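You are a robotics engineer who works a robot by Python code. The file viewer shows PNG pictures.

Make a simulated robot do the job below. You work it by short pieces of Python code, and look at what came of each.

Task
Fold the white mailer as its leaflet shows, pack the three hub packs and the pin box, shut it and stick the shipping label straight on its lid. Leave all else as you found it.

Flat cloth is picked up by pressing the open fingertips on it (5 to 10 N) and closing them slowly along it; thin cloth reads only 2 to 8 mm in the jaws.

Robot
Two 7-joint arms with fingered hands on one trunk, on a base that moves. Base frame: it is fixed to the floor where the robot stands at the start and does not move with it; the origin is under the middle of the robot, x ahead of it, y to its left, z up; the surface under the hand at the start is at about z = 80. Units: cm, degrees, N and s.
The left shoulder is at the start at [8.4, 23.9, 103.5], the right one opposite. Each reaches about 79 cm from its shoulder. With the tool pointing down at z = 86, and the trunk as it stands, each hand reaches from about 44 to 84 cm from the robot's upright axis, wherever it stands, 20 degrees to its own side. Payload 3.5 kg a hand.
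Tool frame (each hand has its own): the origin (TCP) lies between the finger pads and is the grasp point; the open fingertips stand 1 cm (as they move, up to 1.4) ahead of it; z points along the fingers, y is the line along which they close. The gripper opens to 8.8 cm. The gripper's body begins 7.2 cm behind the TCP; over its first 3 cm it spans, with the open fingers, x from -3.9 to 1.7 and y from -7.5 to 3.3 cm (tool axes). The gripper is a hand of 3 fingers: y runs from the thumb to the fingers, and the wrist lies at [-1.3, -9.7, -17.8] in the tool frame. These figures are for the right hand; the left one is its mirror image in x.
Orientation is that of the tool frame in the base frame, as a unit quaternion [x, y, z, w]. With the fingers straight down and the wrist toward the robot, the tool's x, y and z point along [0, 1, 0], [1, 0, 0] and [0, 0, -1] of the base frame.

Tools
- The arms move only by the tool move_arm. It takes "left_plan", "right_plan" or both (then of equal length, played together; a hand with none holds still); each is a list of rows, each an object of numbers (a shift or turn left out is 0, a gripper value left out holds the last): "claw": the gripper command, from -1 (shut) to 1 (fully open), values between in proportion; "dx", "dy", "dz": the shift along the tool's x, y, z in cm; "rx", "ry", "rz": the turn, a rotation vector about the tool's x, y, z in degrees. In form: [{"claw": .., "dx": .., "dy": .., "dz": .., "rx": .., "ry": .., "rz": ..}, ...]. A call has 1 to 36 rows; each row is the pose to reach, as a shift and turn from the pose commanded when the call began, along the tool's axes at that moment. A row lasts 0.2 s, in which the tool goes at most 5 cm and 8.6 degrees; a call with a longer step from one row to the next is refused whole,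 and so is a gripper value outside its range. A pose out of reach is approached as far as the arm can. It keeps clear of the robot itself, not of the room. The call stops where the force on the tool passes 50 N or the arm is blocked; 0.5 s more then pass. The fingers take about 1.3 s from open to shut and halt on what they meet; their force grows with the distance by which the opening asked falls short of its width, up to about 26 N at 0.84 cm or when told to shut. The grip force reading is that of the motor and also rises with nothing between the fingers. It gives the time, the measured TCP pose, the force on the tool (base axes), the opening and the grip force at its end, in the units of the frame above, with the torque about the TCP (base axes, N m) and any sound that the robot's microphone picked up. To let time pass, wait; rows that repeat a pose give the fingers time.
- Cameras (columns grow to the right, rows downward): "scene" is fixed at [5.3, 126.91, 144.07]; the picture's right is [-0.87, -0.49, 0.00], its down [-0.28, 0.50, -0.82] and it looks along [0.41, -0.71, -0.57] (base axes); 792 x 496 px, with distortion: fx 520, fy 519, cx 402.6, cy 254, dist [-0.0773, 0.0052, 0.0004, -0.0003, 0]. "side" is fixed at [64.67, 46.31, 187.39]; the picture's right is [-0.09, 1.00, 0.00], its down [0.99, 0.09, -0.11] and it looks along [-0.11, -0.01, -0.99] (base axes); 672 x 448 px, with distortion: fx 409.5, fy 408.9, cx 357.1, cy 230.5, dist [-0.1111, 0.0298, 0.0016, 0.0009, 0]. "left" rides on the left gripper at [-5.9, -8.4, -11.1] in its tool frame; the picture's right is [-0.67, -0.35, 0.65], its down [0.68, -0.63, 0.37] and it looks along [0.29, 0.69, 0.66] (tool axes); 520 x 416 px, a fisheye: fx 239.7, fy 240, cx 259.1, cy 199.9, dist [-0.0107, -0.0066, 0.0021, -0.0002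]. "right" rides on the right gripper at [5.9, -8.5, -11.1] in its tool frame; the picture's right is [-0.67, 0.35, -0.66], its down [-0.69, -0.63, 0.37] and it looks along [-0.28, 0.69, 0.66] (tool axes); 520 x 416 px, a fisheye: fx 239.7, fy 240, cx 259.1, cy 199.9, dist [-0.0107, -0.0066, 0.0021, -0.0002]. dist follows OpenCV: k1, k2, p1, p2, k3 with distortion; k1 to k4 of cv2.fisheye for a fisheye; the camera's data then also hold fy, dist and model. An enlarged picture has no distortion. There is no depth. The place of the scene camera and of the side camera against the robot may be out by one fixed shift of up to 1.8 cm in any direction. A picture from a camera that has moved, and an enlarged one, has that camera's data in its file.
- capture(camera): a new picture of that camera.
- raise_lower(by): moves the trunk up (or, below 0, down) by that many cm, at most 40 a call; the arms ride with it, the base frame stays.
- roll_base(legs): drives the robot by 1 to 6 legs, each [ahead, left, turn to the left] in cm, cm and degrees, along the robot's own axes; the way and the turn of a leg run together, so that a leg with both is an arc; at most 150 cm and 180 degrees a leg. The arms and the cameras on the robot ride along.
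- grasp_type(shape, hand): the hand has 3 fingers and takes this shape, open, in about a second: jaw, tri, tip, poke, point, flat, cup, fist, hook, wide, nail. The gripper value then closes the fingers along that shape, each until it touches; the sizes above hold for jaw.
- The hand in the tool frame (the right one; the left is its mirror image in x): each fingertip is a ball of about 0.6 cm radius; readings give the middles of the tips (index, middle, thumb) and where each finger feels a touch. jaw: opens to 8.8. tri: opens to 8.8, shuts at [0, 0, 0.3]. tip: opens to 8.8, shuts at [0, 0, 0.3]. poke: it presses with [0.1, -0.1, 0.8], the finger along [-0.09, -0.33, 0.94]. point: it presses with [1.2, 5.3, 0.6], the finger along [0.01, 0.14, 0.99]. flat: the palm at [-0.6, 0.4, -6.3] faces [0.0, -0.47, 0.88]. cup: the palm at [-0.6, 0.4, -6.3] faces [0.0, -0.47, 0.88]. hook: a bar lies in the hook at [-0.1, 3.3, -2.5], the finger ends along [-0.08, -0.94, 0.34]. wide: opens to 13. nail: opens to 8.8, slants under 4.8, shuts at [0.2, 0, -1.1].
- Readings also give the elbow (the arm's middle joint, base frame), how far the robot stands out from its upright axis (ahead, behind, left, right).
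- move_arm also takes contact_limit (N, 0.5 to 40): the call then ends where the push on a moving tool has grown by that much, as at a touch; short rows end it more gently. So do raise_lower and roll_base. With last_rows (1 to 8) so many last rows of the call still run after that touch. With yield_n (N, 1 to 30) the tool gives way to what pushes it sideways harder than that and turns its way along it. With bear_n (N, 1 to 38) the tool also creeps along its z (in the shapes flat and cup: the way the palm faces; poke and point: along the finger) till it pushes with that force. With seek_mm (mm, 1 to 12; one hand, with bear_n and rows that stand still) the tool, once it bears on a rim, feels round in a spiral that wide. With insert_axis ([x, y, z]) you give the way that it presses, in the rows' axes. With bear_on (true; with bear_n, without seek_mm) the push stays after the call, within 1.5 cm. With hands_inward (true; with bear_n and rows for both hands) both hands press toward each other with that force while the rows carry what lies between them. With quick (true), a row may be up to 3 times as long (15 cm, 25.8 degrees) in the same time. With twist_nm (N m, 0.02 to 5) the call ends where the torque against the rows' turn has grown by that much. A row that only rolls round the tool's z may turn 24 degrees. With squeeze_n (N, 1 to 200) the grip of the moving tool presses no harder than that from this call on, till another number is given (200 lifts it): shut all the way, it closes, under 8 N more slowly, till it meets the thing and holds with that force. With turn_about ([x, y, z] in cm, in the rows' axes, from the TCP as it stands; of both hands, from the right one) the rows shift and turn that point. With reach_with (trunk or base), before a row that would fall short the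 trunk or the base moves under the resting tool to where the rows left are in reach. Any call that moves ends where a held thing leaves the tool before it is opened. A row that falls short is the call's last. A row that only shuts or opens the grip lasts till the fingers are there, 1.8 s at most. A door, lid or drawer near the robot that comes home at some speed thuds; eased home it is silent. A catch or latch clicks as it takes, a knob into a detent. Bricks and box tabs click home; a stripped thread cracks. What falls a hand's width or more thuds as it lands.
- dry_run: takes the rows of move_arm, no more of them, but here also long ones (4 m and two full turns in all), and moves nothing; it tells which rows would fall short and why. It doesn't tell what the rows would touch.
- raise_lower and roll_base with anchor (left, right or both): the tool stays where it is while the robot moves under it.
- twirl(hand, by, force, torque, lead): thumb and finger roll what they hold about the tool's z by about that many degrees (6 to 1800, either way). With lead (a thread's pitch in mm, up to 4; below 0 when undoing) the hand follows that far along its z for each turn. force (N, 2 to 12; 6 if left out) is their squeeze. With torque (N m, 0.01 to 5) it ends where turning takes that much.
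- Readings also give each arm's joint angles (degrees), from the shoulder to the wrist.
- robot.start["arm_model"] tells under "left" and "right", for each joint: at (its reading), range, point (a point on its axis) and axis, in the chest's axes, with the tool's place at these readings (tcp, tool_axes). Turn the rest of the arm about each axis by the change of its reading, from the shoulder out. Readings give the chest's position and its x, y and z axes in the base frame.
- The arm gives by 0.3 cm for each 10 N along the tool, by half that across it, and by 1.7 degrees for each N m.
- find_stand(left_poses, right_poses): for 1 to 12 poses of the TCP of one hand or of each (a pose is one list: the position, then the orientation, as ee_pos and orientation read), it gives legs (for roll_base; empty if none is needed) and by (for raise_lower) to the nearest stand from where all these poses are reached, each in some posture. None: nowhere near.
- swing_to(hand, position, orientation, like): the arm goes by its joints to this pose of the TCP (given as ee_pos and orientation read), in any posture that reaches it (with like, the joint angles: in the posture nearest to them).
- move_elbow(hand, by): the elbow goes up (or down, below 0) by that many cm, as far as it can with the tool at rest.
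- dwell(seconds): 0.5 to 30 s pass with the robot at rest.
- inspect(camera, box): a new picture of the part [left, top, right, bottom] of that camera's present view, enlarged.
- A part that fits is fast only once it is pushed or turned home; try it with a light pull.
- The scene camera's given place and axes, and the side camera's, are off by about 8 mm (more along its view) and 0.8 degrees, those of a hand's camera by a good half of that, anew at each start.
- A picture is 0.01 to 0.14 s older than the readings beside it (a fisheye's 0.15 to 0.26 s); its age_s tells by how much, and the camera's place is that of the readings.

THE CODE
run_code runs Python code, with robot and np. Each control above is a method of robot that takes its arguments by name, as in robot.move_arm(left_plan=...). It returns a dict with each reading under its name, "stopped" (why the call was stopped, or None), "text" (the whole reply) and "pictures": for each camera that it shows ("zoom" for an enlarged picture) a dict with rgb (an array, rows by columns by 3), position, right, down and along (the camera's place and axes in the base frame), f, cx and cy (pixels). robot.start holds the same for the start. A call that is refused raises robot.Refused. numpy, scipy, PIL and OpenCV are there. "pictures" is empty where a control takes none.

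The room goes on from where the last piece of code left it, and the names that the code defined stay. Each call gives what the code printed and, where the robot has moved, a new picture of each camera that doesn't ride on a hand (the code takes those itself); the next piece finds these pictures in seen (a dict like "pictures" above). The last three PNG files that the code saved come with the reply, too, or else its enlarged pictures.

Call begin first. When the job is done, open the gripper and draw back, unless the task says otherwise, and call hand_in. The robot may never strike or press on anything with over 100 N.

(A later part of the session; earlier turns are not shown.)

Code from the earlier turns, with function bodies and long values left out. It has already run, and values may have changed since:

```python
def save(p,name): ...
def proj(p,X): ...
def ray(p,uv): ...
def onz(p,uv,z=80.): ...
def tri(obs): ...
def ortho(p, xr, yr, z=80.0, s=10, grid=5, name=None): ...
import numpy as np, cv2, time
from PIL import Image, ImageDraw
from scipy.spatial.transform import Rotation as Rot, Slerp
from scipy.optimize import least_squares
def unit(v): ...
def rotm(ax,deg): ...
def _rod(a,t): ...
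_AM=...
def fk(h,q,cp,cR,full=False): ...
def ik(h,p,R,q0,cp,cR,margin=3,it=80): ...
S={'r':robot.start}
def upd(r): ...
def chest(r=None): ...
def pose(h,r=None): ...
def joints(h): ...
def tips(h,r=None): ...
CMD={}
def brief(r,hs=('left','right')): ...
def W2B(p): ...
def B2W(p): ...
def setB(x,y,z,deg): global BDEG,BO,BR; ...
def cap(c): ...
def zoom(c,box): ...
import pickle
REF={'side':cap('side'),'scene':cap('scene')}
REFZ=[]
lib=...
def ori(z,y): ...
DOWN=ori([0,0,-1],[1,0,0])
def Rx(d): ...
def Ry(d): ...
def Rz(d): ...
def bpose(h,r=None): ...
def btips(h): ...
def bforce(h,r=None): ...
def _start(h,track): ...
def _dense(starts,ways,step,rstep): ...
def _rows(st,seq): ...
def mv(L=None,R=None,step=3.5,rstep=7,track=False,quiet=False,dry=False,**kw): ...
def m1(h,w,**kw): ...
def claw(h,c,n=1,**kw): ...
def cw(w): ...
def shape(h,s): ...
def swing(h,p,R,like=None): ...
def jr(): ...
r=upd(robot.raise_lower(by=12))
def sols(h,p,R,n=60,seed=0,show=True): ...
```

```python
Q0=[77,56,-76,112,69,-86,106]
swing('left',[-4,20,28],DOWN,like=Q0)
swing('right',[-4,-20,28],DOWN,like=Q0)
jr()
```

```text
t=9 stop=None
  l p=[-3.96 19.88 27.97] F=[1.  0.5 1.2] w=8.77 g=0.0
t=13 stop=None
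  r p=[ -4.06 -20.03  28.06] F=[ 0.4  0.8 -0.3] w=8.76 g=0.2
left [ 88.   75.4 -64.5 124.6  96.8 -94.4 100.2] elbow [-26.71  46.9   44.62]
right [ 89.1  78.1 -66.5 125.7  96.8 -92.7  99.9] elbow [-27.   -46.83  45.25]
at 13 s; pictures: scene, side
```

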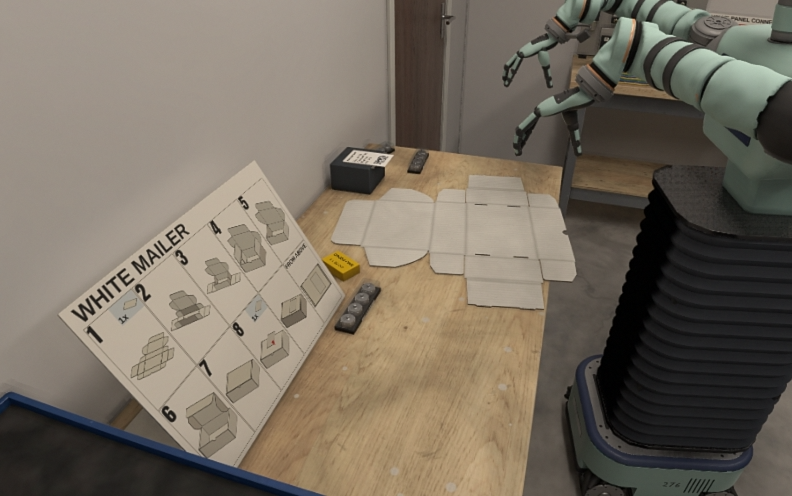

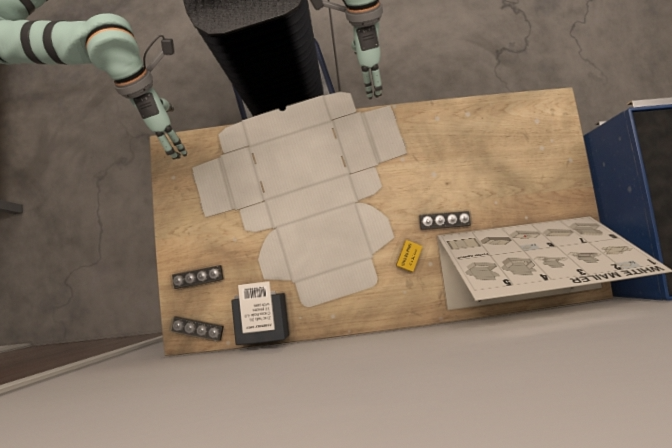

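```python
CAL=[]
def grab(h):
    robot.dwell(seconds=0.5); r=upd(robot.dwell(seconds=0.5))
    for b in ([130,20,390,228],[260,120,500,312],[180,200,440,408]) if h=='left' else ([130,20,390,228],[20,120,260,312],[80,200,340,408]):
        CAL.append((h,zoom(h,b),pose(h)))
    return cap(h)
mv(L=([-2,17,14],DOWN),R=([-2,-17,14],DOWN))
a=grab('left'); b=grab('right')
print({k:(v if k!='rgb' else v.shape) for k,v in CAL[0][1].items()}); print({k:(v if k!='rgb' else v.shape) for k,v in a.items()})
def mont(ps,name='a.png',cols=2,sc=1):
    ims=[Image.fromarray(p['rgb']) if isinstance(p,dict) else p for p in ps]
    if sc!=1: ims=[i.resize((int(i.width*sc),int(i.height*sc)),Image.LANCZOS) for i in ims]
    w=max(i.width for i in ims); h=max(i.height for i in ims); rows=(len(ims)+cols-1)//cols
    M=Image.new('RGB',(w*min(cols,len(ims)),h*rows))
    for k,i in enumerate(ims): M.paste(i,((k%cols)*w,(k//cols)*h))
    M.save(name)
mont([c[1] for c in CAL],cols=3)
```

```text
t=16 stop=None
  l p=[-1.89 17.21 13.9 ] F=[-0.1  0.5 -0.2] w=8.77 g=0.0
  r p=[ -1.9  -17.09  14.04] F=[-0.9  0.1 -0.4] w=8.76 g=0.0
  | left joints allow a turn about the tool's z of: [160.0, -50.0] | right joints allow a turn about the tool's z of: [50.0, -160.0]
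{'position': array([ 21.34,  34.08, 104.89]), 'right': array([-0.06, -0.75, -0.66]), 'down': array([-0.85,  0.38, -0.36]), 'along': array([ 0.53,  0.54, -0.66]), 'f': 325.7, 'cx': 257.4, 'cy': 418.6, 'age_s': 0.247, 'rgb': (520, 520, 3)}
{'position': array([ 21.34,  34.08, 104.89]), 'right': array([-0.06, -0.75, -0.66]), 'down': array([-0.85,  0.38, -0.36]), 'along': array([ 0.53,  0.54, -0.66]), 'f': 239.7, 'cx': 259.1, 'cy': 199.9, 'fy': 240.0, 'dist': array([-0.01, -0.01,  0.  , -0.  ]), 'model': 'fisheye', 'age_s': 0.247, 'rgb': (416, 520, 3)}
at 18 s; pictures: scene, side, a.png
```

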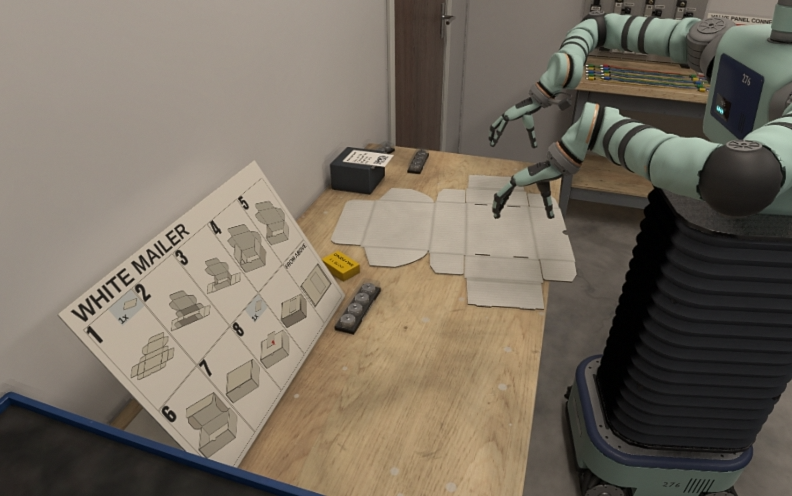

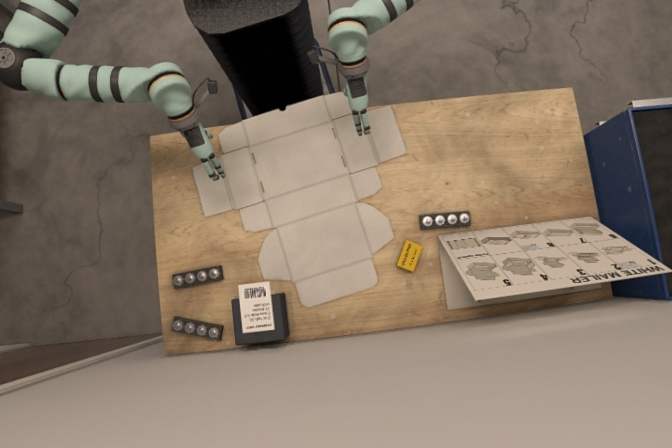

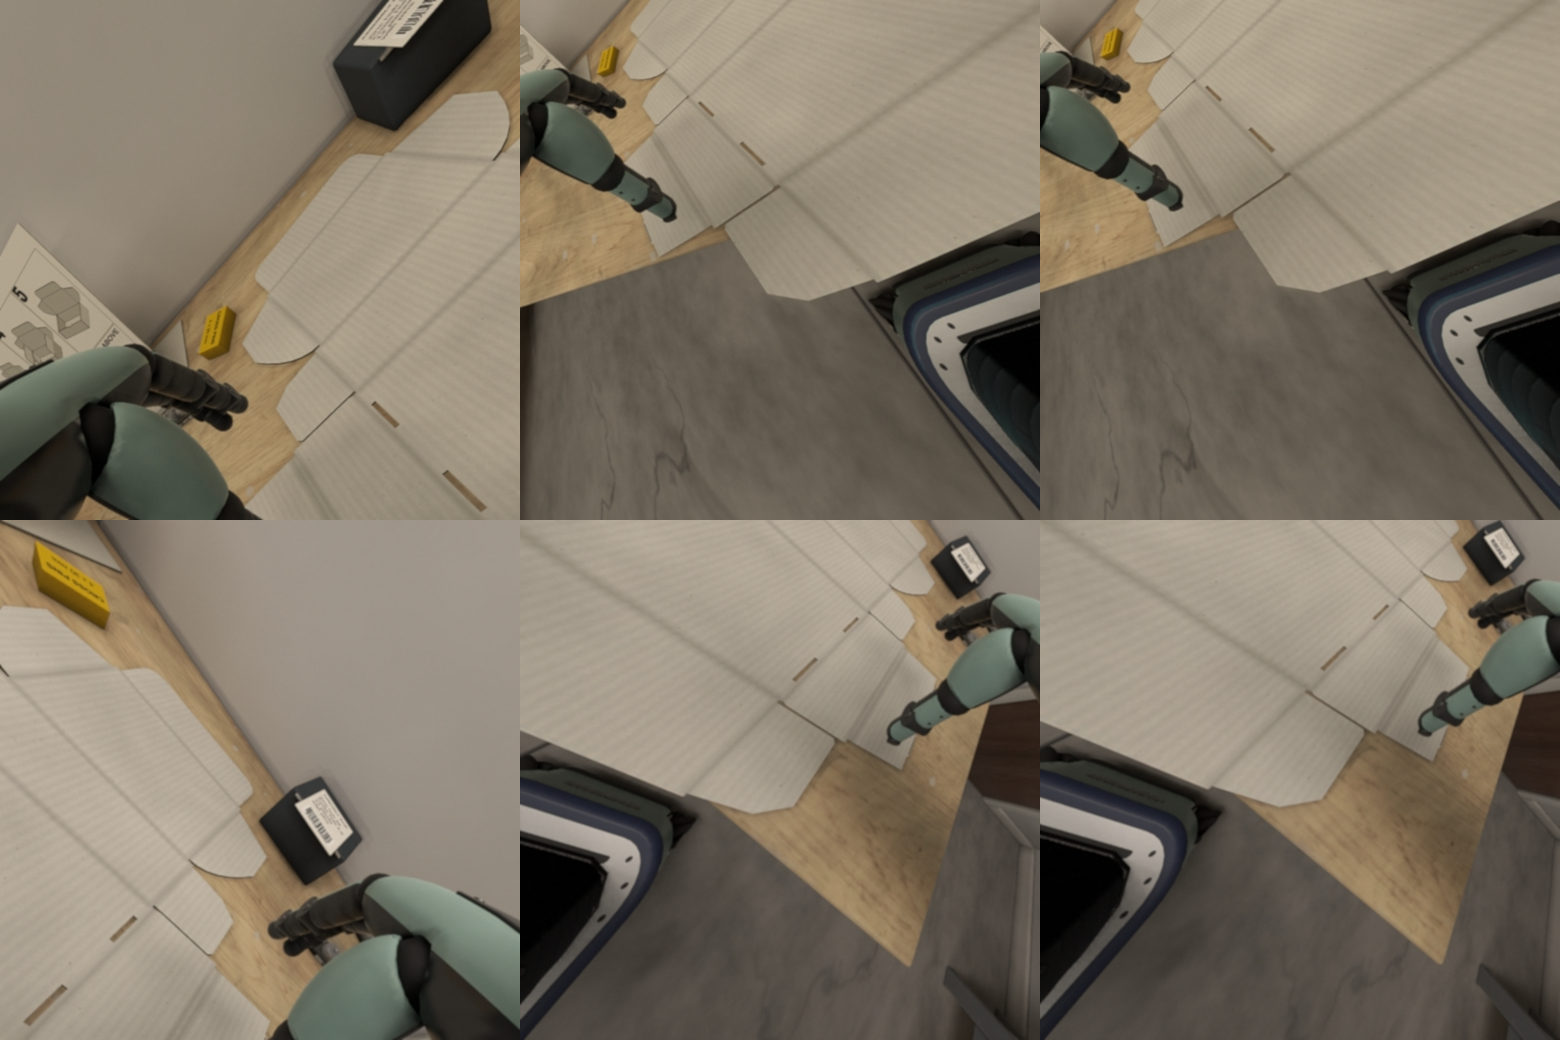

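```python
CAL=[]
def grab(h):
    r=upd(robot.dwell(seconds=0.5))
    CAL.append((h,cap(h),pose(h)))
    CAL.append((h,zoom(h,[200,70,440,310] if h=='left' else [80,70,320,310]),pose(h)))
def mir(R):
    M=np.diag([1,-1,1]); return M@R@np.diag([-1,1,1])
def mp(p): return np.array([p[0],-p[1],p[2]],float)
for p,R in [([-2,17,14],DOWN),([8,17,8],DOWN),([4,17,12],Rz(-45)@DOWN),([-3,16,7],Rz(-60)@Ry(15)@DOWN),([6,14,14],Rz(15)@Ry(20)@DOWN),([-4,16,20],Rx(-25)@Ry(20)@DOWN),([-8,15,6],DOWN)]:
    mv(L=(p,R),R=(mp(p),mir(R)),quiet=True); grab('left'); grab('right'); print(bpose('left')[0],bpose('right')[0])
mv(L=([-2,20,14],DOWN),R=([-2,-20,14],DOWN)); jr()
mont([c[1] for c in CAL[::2]],cols=4,sc=0.6)
```

```text
[-2.01 17.01 14.16] [ -1.96 -17.03  13.92]
[ 8.07 17.06  7.96] [  7.87 -16.78   8.  ]
[ 3.84 16.88 12.12] [  4.07 -16.93  11.88]
[-3.09 15.85  6.98] [ -3.   -16.04   7.35]
[ 6.26 14.1  13.84] [  5.94 -14.17  13.66]
[-4.11 15.91 20.21] [ -3.83 -15.95  19.94]
[-7.95 14.87  5.79] [ -8.15 -15.03   6.26]
t=37 stop=None
  l p=[-2.1  20.06 13.95] F=[-0.5  0.   0.1] w=8.77 g=0.1
  r p=[ -1.87 -19.68  14.03] F=[-0.2  0.1 -0.3] w=8.76 g=0.0
  | left joints allow a turn about the tool's z of: [150.0, -50.0] | right joints allow a turn about the tool's z of: [50.0, -40.0]
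left [ 80.3  69.5 -82.1 120.4  68.7 -76.  103.1] elbow [-25.13  45.77  39.59]
right [ 81.7  70.6 -84.2 121.   68.8 -75.6 104.3] elbow [-24.5  -45.09  40.36]
at 37 s; pictures: scene, side, a.png
```

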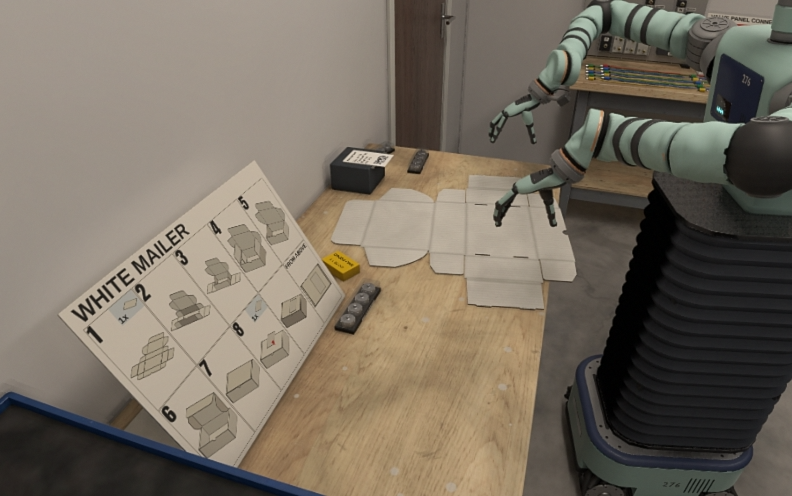

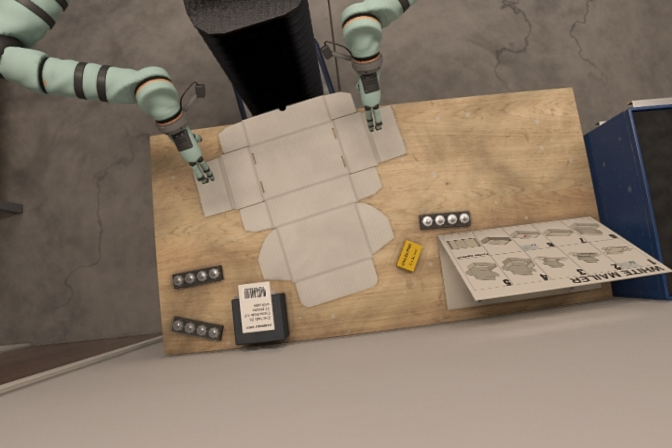

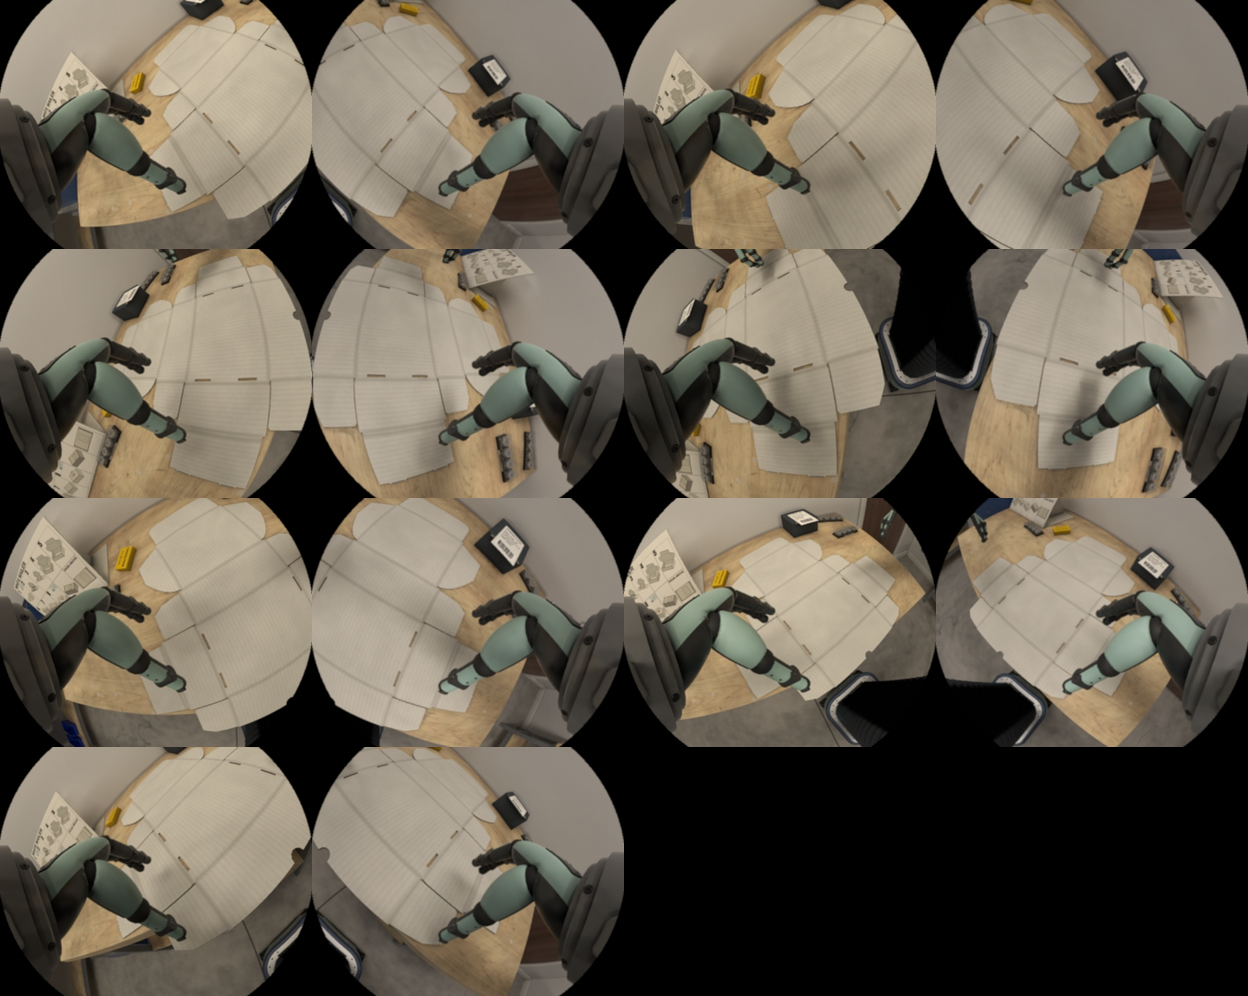

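```python
for h in('left','right'):
    r=shape(h,'poke'); print(h,r[h+'_fingertips'],r[h+'_width'])
mv(L=([3,33,5],DOWN),R=([0,-33,5],DOWN))
def touch(h,d,dist,lim=2,step=0.15,**kw):
    p,R=bpose(h); r=m1(h,(p+unit(d)*dist,R),step=step,contact_limit=lim,quiet=True,**kw); return r
T={}
for h in('left','right'):
    p,R=bpose(h); m1(h,([p[0],p[1],2.5],DOWN),quiet=True)
    r=touch(h,[0,0,-1],3,step=0.1); r=upd(robot.dwell(seconds=0.5)); print(btips(h),bforce(h))
z1=zoom('scene',[400,230,560,340]); z2=zoom('scene',[420,110,560,200]); z3=zoom('side',[370,60,470,160]); z4=zoom('side',[130,130,230,230])
TOUCHOBS=[(z1,btips('left')),(z2,btips('right')),(z3,btips('left')),(z4,btips('right'))]
mont([z1,z2,z3,z4])
```

```text
left [[-0.2, 0.3, 0.23], [0.78, -0.33, -3.59], [-0.95, 0.06, -2.95]] 0.0
right [[0.11, 0.37, 0.38], [-0.8, -0.22, -3.78], [1.0, 0.13, -3.16]] 0.02
t=42 stop=None
  l p=[ 2.77 33.03  5.05] F=[0.1 0.9 0.5] w=0.00 g=0.1
  r p=[  0.13 -33.22   4.96] F=[ 0.2  0.1 -0.3] w=0.02 g=0.0
  | left joints allow a turn about the tool's z of: [10.0, -90.0] | right joints allow a turn about the tool's z of: [80.0, -20.0]
t=47 stop=stopped in row 20 (left hand): the force on the tool changed by as much as was asked; the commanded pose now lies on the row's line, as far along as the tool got
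  l p=[ 2.96 33.16  0.83] F=[ 0.1 -0.1  0.4] w=0.00 g=0.0
  | left joints allow a turn about the tool's z of: [10.0, -90.0] | stopped in row 20 (left hand): the force on the tool changed by as much as was asked; the commanded pose now lies on the row's line, as far along as the tool got
[[ 2.9  32.98  0.63]
 [ 2.62 33.99  4.77]
 [ 2.7  32.58  4.24]] [ 0.42  0.47 -1.1 ]
t=53 stop=stopped in row 18 (right hand): the force on the tool changed by as much as was asked; the commanded pose now lies on the row's line, as far along as the tool got
  r p=[  0.26 -33.23   0.9 ] F=[ 1.2 -0.2 -0.5] w=0.02 g=0.0
  | right joints allow a turn about the tool's z of: [80.0, -20.0] | stopped in row 18 (right hand): the force on the tool changed by as much as was asked; the commanded pose now lies on the row's line, as far along as the tool got
[[  0.44 -33.06   0.64]
 [ -0.08 -34.01   4.85]
 [ -0.08 -32.8    4.4 ]] [-0.07  0.35  0.  ]
at 53 s; pictures: scene, side, a.png
```

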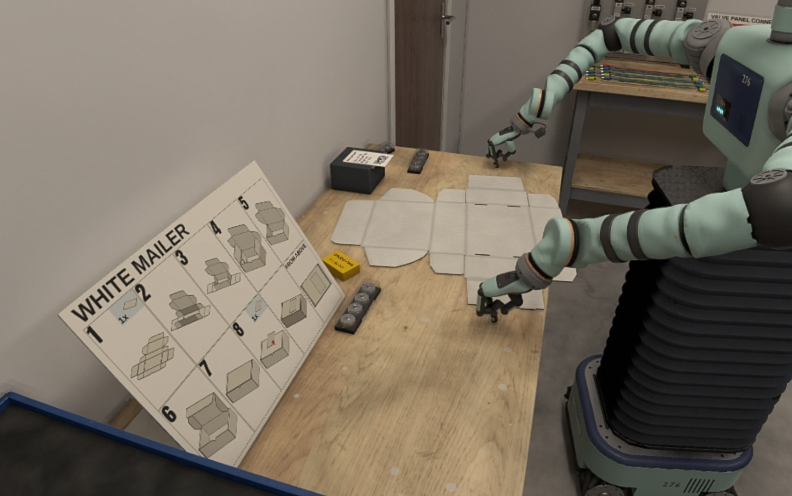

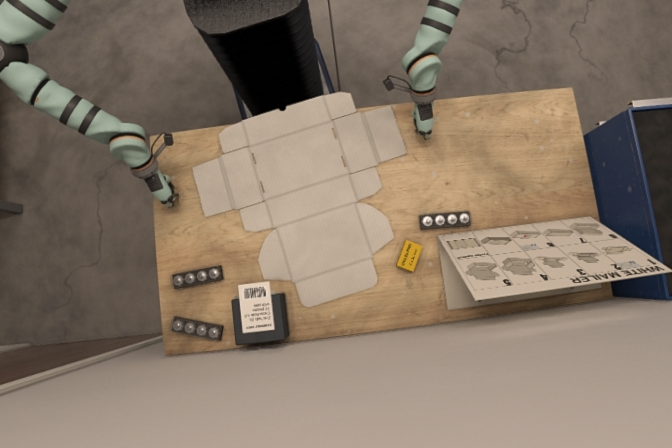

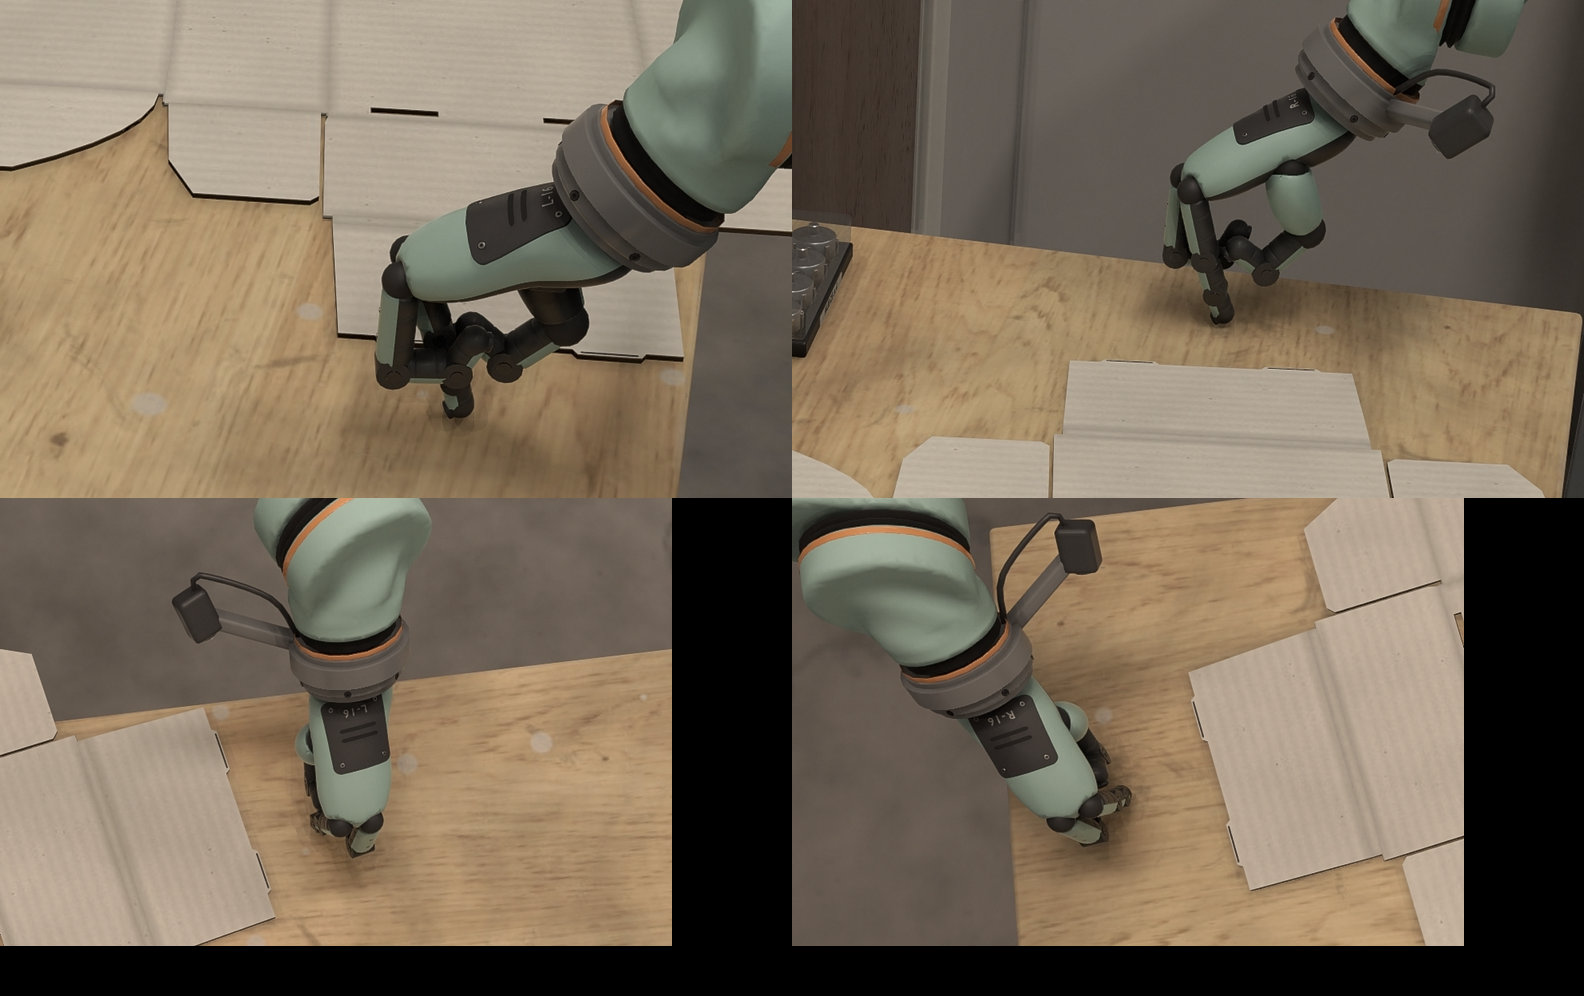

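```python
mv(L=([0,33,14],DOWN),R=([0,-33,14],DOWN))
lib=r'''
COR={c:np.zeros(6) for c in('left','right','side','scene')}
def fix(c,p,cor=None):
    k=COR[c] if cor is None else cor
    A=np.stack([p['right'],p['down'],p['along']],1); q=dict(p)
    q['position']=p['position']+A@k[:3]; A=A@Rot.from_rotvec(np.radians(k[3:])).as_matrix()
    q['right'],q['down'],q['along']=A.T; return q
def warp(p,o,ex,ey,ur,vr,s):
    """plane through o (B frame); picture up = ex, left = ey"""
    us=ur[1]-(np.arange(int((ur[1]-ur[0])*s))+.5)/s; vs=vr[1]-(np.arange(int((vr[1]-vr[0])*s))+.5)/s
    V,U=np.meshgrid(vs,us); X=np.asarray(o,float)+U[...,None]*np.asarray(ex,float)+V[...,None]*np.asarray(ey,float)
    uv=proj(p,B2W(X)).astype(np.float32); H,W=p['rgb'].shape[:2]
    ok=(uv[...,0]>1)&(uv[...,0]<W-2)&(uv[...,1]>1)&(uv[...,1]<H-2)
    return cv2.remap(p['rgb'],uv[...,0],uv[...,1],cv2.INTER_CUBIC),ok
def gridon(im,ur,vr,s,grid):
    I=Image.fromarray(im); D=ImageDraw.Draw(I,'RGBA')
    for x in np.arange(np.ceil(ur[0]/grid)*grid,ur[1],grid):
        D.line([(0,(ur[1]-x)*s),(I.width,(ur[1]-x)*s)],fill=(0,0,255,45)); D.text((2,(ur[1]-x)*s),'%g'%x,fill=(255,0,0))
    for y in np.arange(np.ceil(vr[0]/grid)*grid,vr[1],grid):
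        D.line([((vr[1]-y)*s,0),((vr[1]-y)*s,I.height)],fill=(0,0,255,45)); D.text(((vr[1]-y)*s,2),'%g'%y,fill=(255,0,0))
    return I
def orthoB(ps,xr,yr,z=0.3,s=10,grid=5,raw=False):
    if isinstance(ps,dict): ps=[ps]
    out=None
    for p in ps:
        im,ok=warp(p,[0,0,z],[1,0,0],[0,1,0],xr,yr,s)
        if out is None: out=im
        else: out[ok]=im[ok]
    return out if raw else gridon(out,xr,yr,s,grid)
'''
open('lib4.py','w').write(lib); exec(lib)
orthoB([REF['side']]+[p for c,p in REFZ if c=='side'][::-1],(-20,44),(-36,36),s=16).save('a.png')
```

```text
t=55 stop=None
  l p=[ 0.09 32.98 14.02] F=[-0.   0.4  0.3] w=0.00 g=0.1
  r p=[ -0.24 -32.95  14.12] F=[-0.2  0.1 -0.1] w=0.02 g=0.1
  | left joints allow a turn about the tool's z of: [20.0, -80.0] | right joints allow a turn about the tool's z of: [80.0, -20.0]
at 55 s; pictures: scene, side, a.png
```

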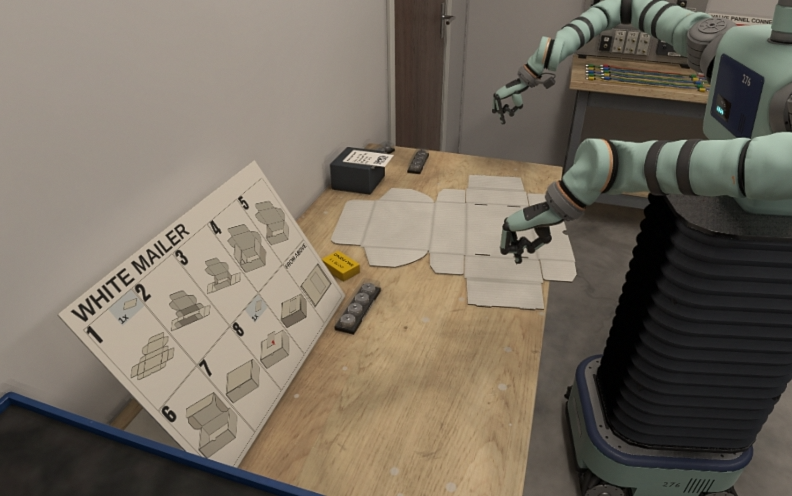

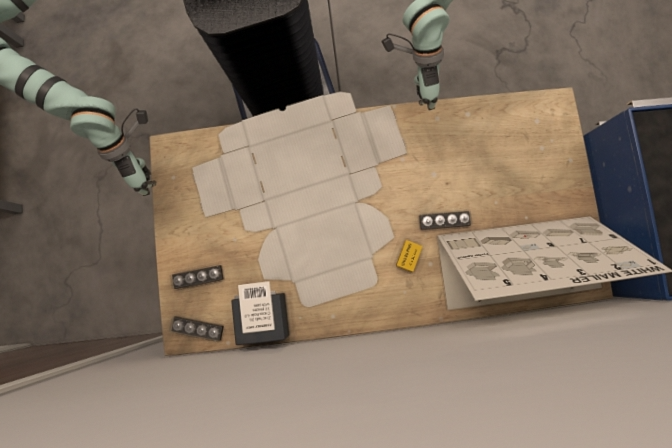

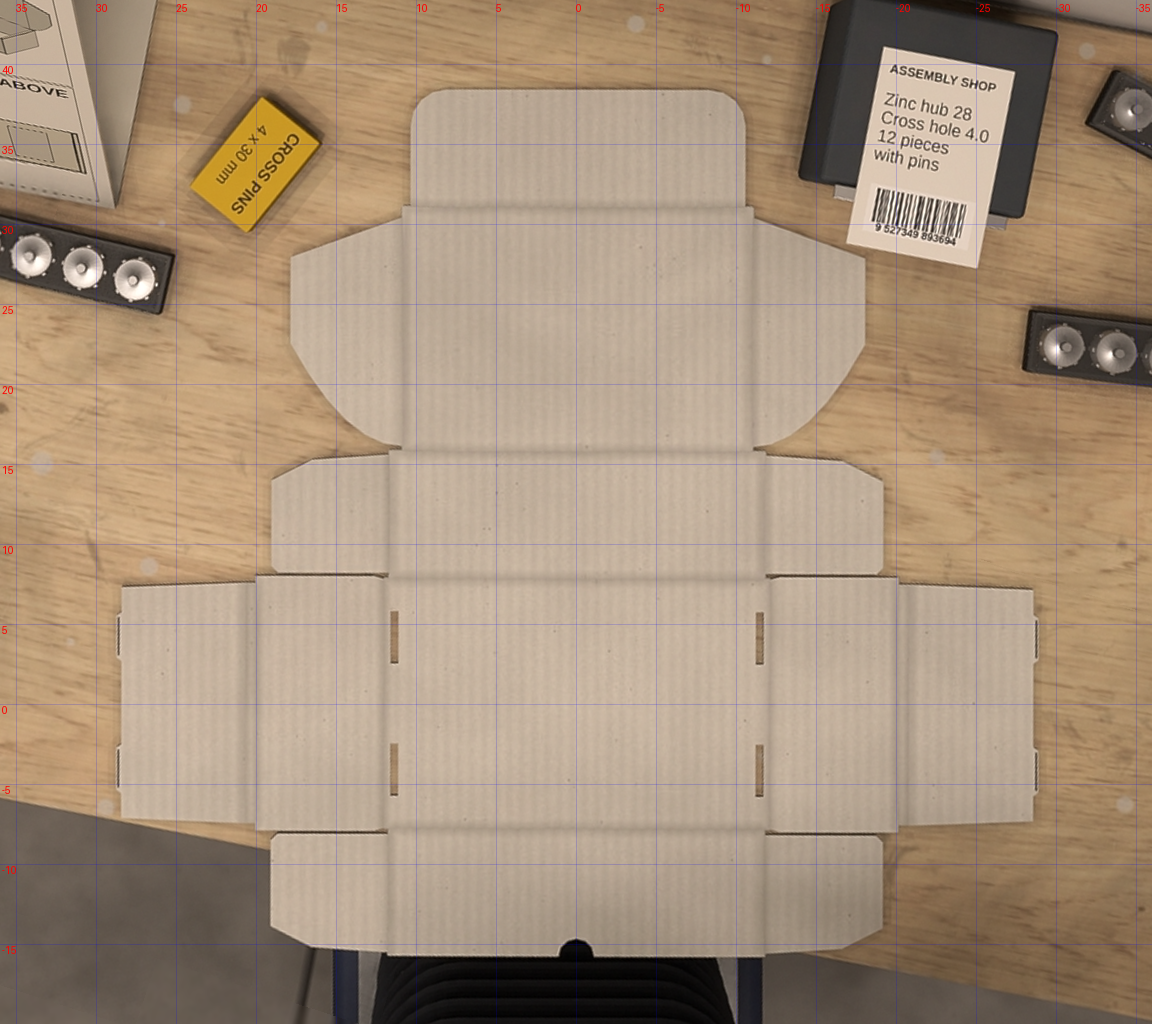

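```python
FE=[]
for s in(1,-1):
    FE+=[(4.2,11.4*s,.25),(-4.1,11.4*s,.25),(8,12.5*s,.25),(-8,12.5*s,.25),(16,11.5*s,.25),(31,11*s,.25),(8,19.7*s,.25),(7.4,28.5*s,.25),(28,18*s,.25),(14.5,18*s,.25),(38,9.7*s,.25)]
FE+=[(-8,-19.7,.25),(-7.2,-28.5,.25),(8.6,26.7,0),(15.1,33.4,0),(15.5,-22.6,0),(-6.3,-34.3,0),(37.5,24.6,0),(-5,28.6,.25)]
FE=np.array(FE)
refs=[REF['side']]+[p for c,p in REFZ if c=='side'][::-1]
def feat(im):
    im=im.astype(np.float32); g=cv2.GaussianBlur(np.log(im+8),(0,0),1.0)
    a=g.mean(2); b=(g[...,0]-g[...,2])*2
    return np.dstack([a-cv2.GaussianBlur(a,(0,0),12),b-cv2.GaussianBlur(b,(0,0),12)])
TP=[feat(orthoB(refs,(f[0]-4,f[0]+4),(f[1]-4,f[1]+4),z=f[2],raw=True)[:79,:79])[18:62,18:62] for f in FE]
views=[(h,p) for h,p,_ in CAL]+[(c,p) for c,p in REFZ if c=='scene']+[('side',REF['side'])]
def match(X,thr=0.75):
    obs=[]
    for vi,(c,p) in enumerate(views):
        q=fix(c,p)
        for k,f in enumerate(X):
            if c=='side': obs.append((vi,k,proj(p,B2W(FE[k])),1.)); continue
            im,ok=warp(q,f,[1,0,0],[0,1,0],(-5,5),(-5,5),10)
            if ok[20:80,20:80].mean()<0.99: continue
            m=cv2.matchTemplate(feat(im),TP[k],cv2.TM_CCOEFF_NORMED); i,j=np.unravel_index(m.argmax(),m.shape)
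            if m.max()<thr or min(i,j)<1 or max(i,j)>=m.shape[0]-1: continue
            di=(m[i-1,j]-m[i+1,j])/(2*(m[i-1,j]-2*m[i,j]+m[i+1,j])); dj=(m[i,j-1]-m[i,j+1])/(2*(m[i,j-1]-2*m[i,j]+m[i,j+1]))
            P=f+[5-(i+di+22)/10,5-(j+dj+22)/10,0]; obs.append((vi,k,proj(q,B2W(P)),m.max()))
    return obs
cams=['left','right','side','scene']; X=FE.copy()
for it in range(2):
    obs=match(X); byv={}
    for o in obs: byv.setdefault(o[0],[]).append(o)
    def res(x):
        P=np.c_[x[24:].reshape(-1,2),FE[:,2]]; out=[]
        for vi,os_ in byv.items():
            c,p=views[vi]; i=cams.index(c); q=fix(c,p,x[6*i:6*i+6]); W=B2W(P[[o[1] for o in os_]])
            e=(proj(q,W)-np.array([o[2] for o in os_]))/p['f']*np.linalg.norm(W-q['position'],axis=1)[:,None]
            out.append(e.ravel()/0.06)
        out.append(x[:24]/np.r_[[.5]*6,[.5]*6,[1.5]*3,[.8]*3,[1.5]*3,[.8]*3]); return np.concatenate(out)
    sol=least_squares(res,np.r_[np.concatenate([COR[c] for c in cams]),X[:,:2].ravel()],loss='soft_l1')
    for i,c in enumerate(cams): COR[c]=sol.x[6*i:6*i+6]
    X=np.c_[sol.x[24:].reshape(-1,2),FE[:,2]]; e=sol.fun[:-24]*.06
    print(len(obs),{c:sum(views[o[0]][0]==c for o in obs) for c in cams},'median',np.median(np.abs(e)),'90%',np.percentile(np.abs(e),90)); print(COR)
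print(np.c_[FE,X[:,:2]-FE[:,:2]][:8])
for (z,t),c in zip(TOUCHOBS,('scene','scene','side','side')): print(proj(fix(c,z),B2W(t[0])))
```

```text
371 {'left': 159, 'right': 161, 'side': 30, 'scene': 21} median 0.04143366953995542 90% 0.1157886298992259
{'left': array([ 0.32,  0.14,  0.03, -0.11, -0.12,  0.32]), 'right': array([-0.13,  0.02, -0.12,  0.07, -0.24,  0.22]), 'side': array([ 0.89, -0.16,  2.39, -0.05, -0.06, -0.67]), 'scene': array([ 0.76,  2.09, -0.31,  0.56, -0.37, -0.28])}
375 {'left': 162, 'right': 161, 'side': 30, 'scene': 22} median 0.04187672201647405 90% 0.1207496706119583
{'left': array([ 0.33,  0.15,  0.04, -0.09, -0.12,  0.32]), 'right': array([-0.13,  0.01, -0.12,  0.05, -0.24,  0.23]), 'side': array([ 0.93, -0.15,  2.41, -0.05, -0.08, -0.67]), 'scene': array([ 0.78,  2.1 , -0.37,  0.56, -0.38, -0.27])}
[[ 4.2  11.4   0.25  0.59  0.49]
 [-4.1  11.4   0.25  0.79  0.38]
 [ 8.   12.5   0.25  0.47  0.49]
 [-8.   12.5   0.25  0.82  0.32]
 [16.   11.5   0.25  0.3   0.66]
 [31.   11.    0.25 -0.08  0.86]
 [ 8.   19.7   0.25  0.4   0.33]
 [ 7.4  28.5   0.25  0.32  0.15]]
[459.52 405.69]
[426.74 312.06]
[319.39 321.71]
[328.67 299.65]
at 55 s; pictures: none, as the robot has not moved
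```

```python
pickle.dump(COR,open('cor.pkl','wb'))
lib=r'''
def cap(c): return fix(c,robot.capture(camera=c)['pictures'][c])
def zoom(c,box):
    W,H={'scene':(792,496),'side':(672,448)}.get(c,(520,416)); b=[int(round(x)) for x in box]
    b=[max(b[0],0),max(b[1],0),min(b[2],W),min(b[3],H)]
    return fix(c,robot.inspect(camera=c,box=b)['pictures']['zoom'])
def zat(c,P,rad):
    """zoom of camera c around B-frame point P, rad cm each way"""
    p=CAMS[c] if c in CAMS else cap(c); W=B2W(P); uv=proj(p,W); r=rad*p['f']/np.linalg.norm(W-p['position'])
    return zoom(c,[uv[0]-r,uv[1]-r,uv[0]+r,uv[1]+r])
def mont(ps,name='a.png',cols=2,sc=1):
    ims=[Image.fromarray(p['rgb']) if isinstance(p,dict) else p for p in ps]
    if sc!=1: ims=[i.resize((int(i.width*sc),int(i.height*sc)),Image.LANCZOS) for i in ims]
    w=max(i.width for i in ims); h=max(i.height for i in ims); rows=(len(ims)+cols-1)//cols
    M=Image.new('RGB',(w*min(cols,len(ims)),h*rows))
    for k,i in enumerate(ims): M.paste(i,((k%cols)*w,(k//cols)*h))
    M.save(name)
def mir(R): return np.diag([1,-1,1])@R@np.diag([-1,1,1])
def mp(p): return np.array([p[0],-p[1],p[2]],float)
'''
open('lib5.py','w').write(lib); exec(lib)
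CAMS={c:fix(c,REF[c]) for c in('side','scene')}
REFC=[(c,fix(c,p)) for c,p in REFZ]; refsC=[CAMS['side']]+[p for c,p in REFC if c=='side'][::-1]
A=FE[:22,:2]; Bm=X[:22,:2]
L_=Bm[:11]; R_=Bm[11:22]; mid=(L_+R_)/2; k=np.polyfit(mid[:,0],mid[:,1],1); ang=np.degrees(np.arctan(k[0])); ang2=np.degrees(np.mean(np.arctan2(-(L_-R_)[:,0],(L_-R_)[:,1])))
c=(mid[0]+mid[1])/2; print(ang,ang2,c)
w=B2W([c[0]-0.05,c[1],0]); setB(w[0],w[1],80,BDEG+(ang+ang2)/2); print(BO,BDEG)
orthoB(refsC,(-18,18),(-31,2),s=32,grid=1).save('a.png'); orthoB(refsC,(14,40),(-20,20),s=26,grid=1).save('b.png')
```

```text
0.6785801876039593 0.7086088532264258 [0.88 0.7 ]
[35.78 28.67 80.  ] 23.993594520415193
at 55 s; pictures: a.png, b.png
```

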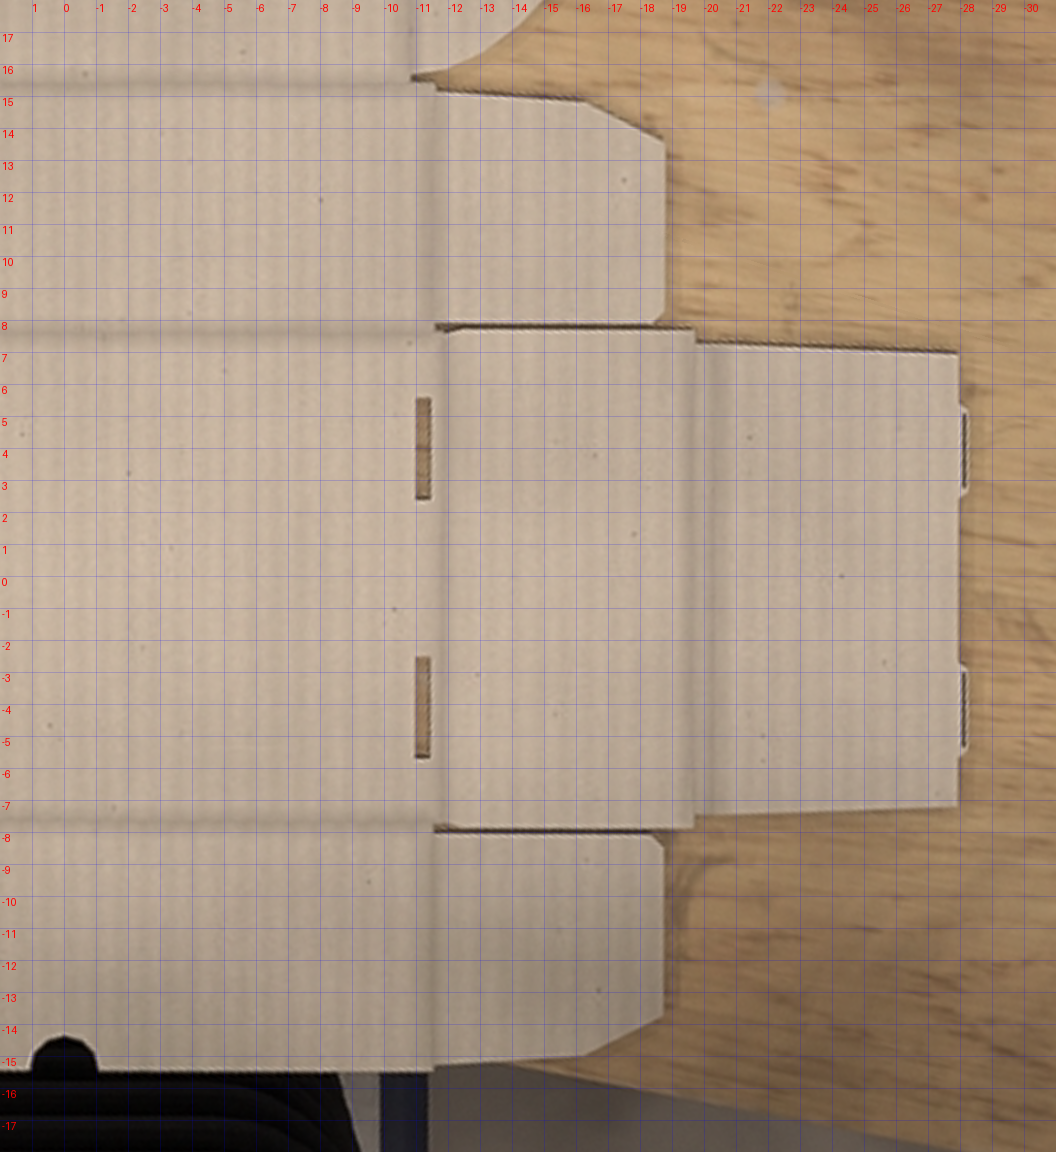

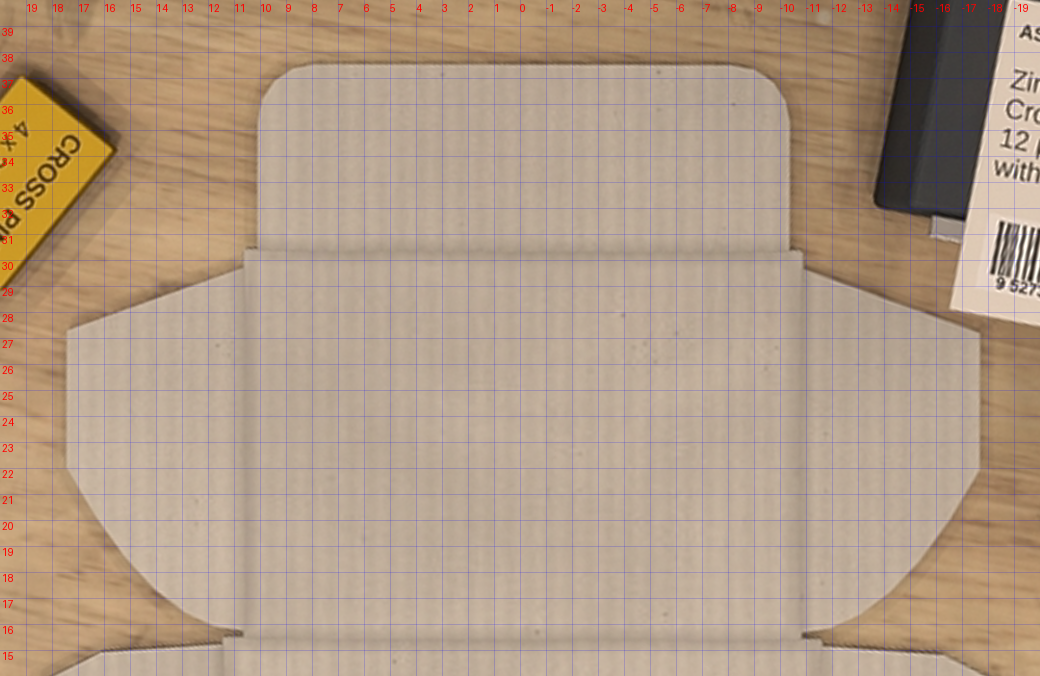

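```python
lib=r'''
TH=0.25
PAN={'base':(None,None,None,[(7.65,11.85),(-7.65,11.85),(-7.65,-11.85),(7.65,-11.85)]),
'front':('base',(-7.65,0),(0,1,0),[(-7.65,11.55),(-15.45,11.55),(-15.45,1.05),(-14.4,0),(-15.45,-1.05),(-15.45,-11.55),(-7.65,-11.55)]),
'back':('base',(7.65,0),(0,-1,0),[(7.65,11.55),(15.4,11.55),(15.4,-11.55),(7.65,-11.55)]),
'lid':('back',(15.4,0),(0,-1,0),[(15.4,10.7),(30.35,10.7),(30.35,-10.7),(15.4,-10.7)]),
'tuck':('lid',(30.3,0),(0,-1,0),[(30.3,10.2),(35.5,10.2),(36.9,9.6),(37.55,8.2),(37.55,-8.2),(36.9,-9.6),(35.5,-10.2),(30.3,-10.2)])}
for n,s in(('L',1),('R',-1)):
    f=lambda pts:[(x,s*y) for x,y in pts]
    PAN['fe'+n]=('front',(0,11.5*s),(s,0,0),f([(-8,11.5),(-8,18.35),(-8.4,18.75),(-13.65,18.75),(-14.95,16.3),(-15.25,11.5)]))
    PAN['be'+n]=('back',(0,11.5*s),(s,0,0),f([(8,11.5),(8,18.35),(8.4,18.75),(13.6,18.75),(14.85,16.3),(15.2,11.5)]))
    PAN['so'+n]=('base',(0,11.85*s),(s,0,0),f([(7.8,11.85),(7.8,19.7),(-7.8,19.7),(-7.8,11.85)]))
    PAN['st'+n]=('so'+n,(0,19.7*s),(s,0,0),f([(7.35,19.7),(7.35,20.4),(-7.35,20.4),(-7.35,19.7)]))
    PAN['si'+n]=('st'+n,(0,20.4*s),(s,0,0),f([(7.35,20.4),(7.05,27.9),(5.5,27.9),(5.2,28.25),(2.8,28.25),(2.5,27.9),(-2.5,27.9),(-2.8,28.25),(-5.2,28.25),(-5.5,27.9),(-7.05,27.9),(-7.35,20.4)]))
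    PAN['w'+n]=('lid',(0,10.65*s),(s,0,0),f([(15.7,10.65),(16.1,12.4),(17.3,14.2),(19.3,15.9),(22,17.55),(27.3,17.55),(29.7,10.65)]))
ANG={k:0. for k in PAN}
def ptf(n,A=None):
    A=ANG if A is None else A
    par,hp,ax,_=PAN[n]
    if par is None: return np.eye(3),np.zeros(3)
    R0,t0=ptf(par,A); R=rotm(ax,A[n]); h=np.array([hp[0],hp[1],TH/2])
    return R0@R,t0+R0@(h-R@h)
def ppt(n,x,y,z=TH,A=None):
    R,t=ptf(n,A); return R@np.array([x,y,z],float)+t
def ppoly(n,z=TH,A=None):
    R,t=ptf(n,A); P=np.array([(x,y,z) for x,y in PAN[n][3]]); return P@R.T+t
def over(p,A=None,names=None,pts=(),col=(255,0,0,150)):
    I=Image.fromarray(p['rgb']); D=ImageDraw.Draw(I,'RGBA')
    for n in (PAN if names is None else names):
        P=ppoly(n,TH/2,A); P=np.vstack([P,P[:1]]); Q=np.concatenate([np.linspace(a,b,6) for a,b in zip(P[:-1],P[1:])])
        D.line([tuple(u) for u in proj(p,B2W(Q))],fill=col,width=1)
    for q in pts:
        u=proj(p,B2W(q)); D.ellipse([u[0]-3,u[1]-3,u[0]+3,u[1]+3],outline=(0,255,0,255))
    return I
def triB(obs):
    X,e=tri(obs); return W2B(X),np.round(e,2)
def onzB(p,uv,z): return W2B(onz(p,uv,80+z))
'''
open('lib6.py','w').write(lib); exec(lib)
sc=[p for c,p in REFC if c=='scene']
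mont([over(p) for p in sc[:4]])
```

```text
at 55 s; pictures: a.png
```

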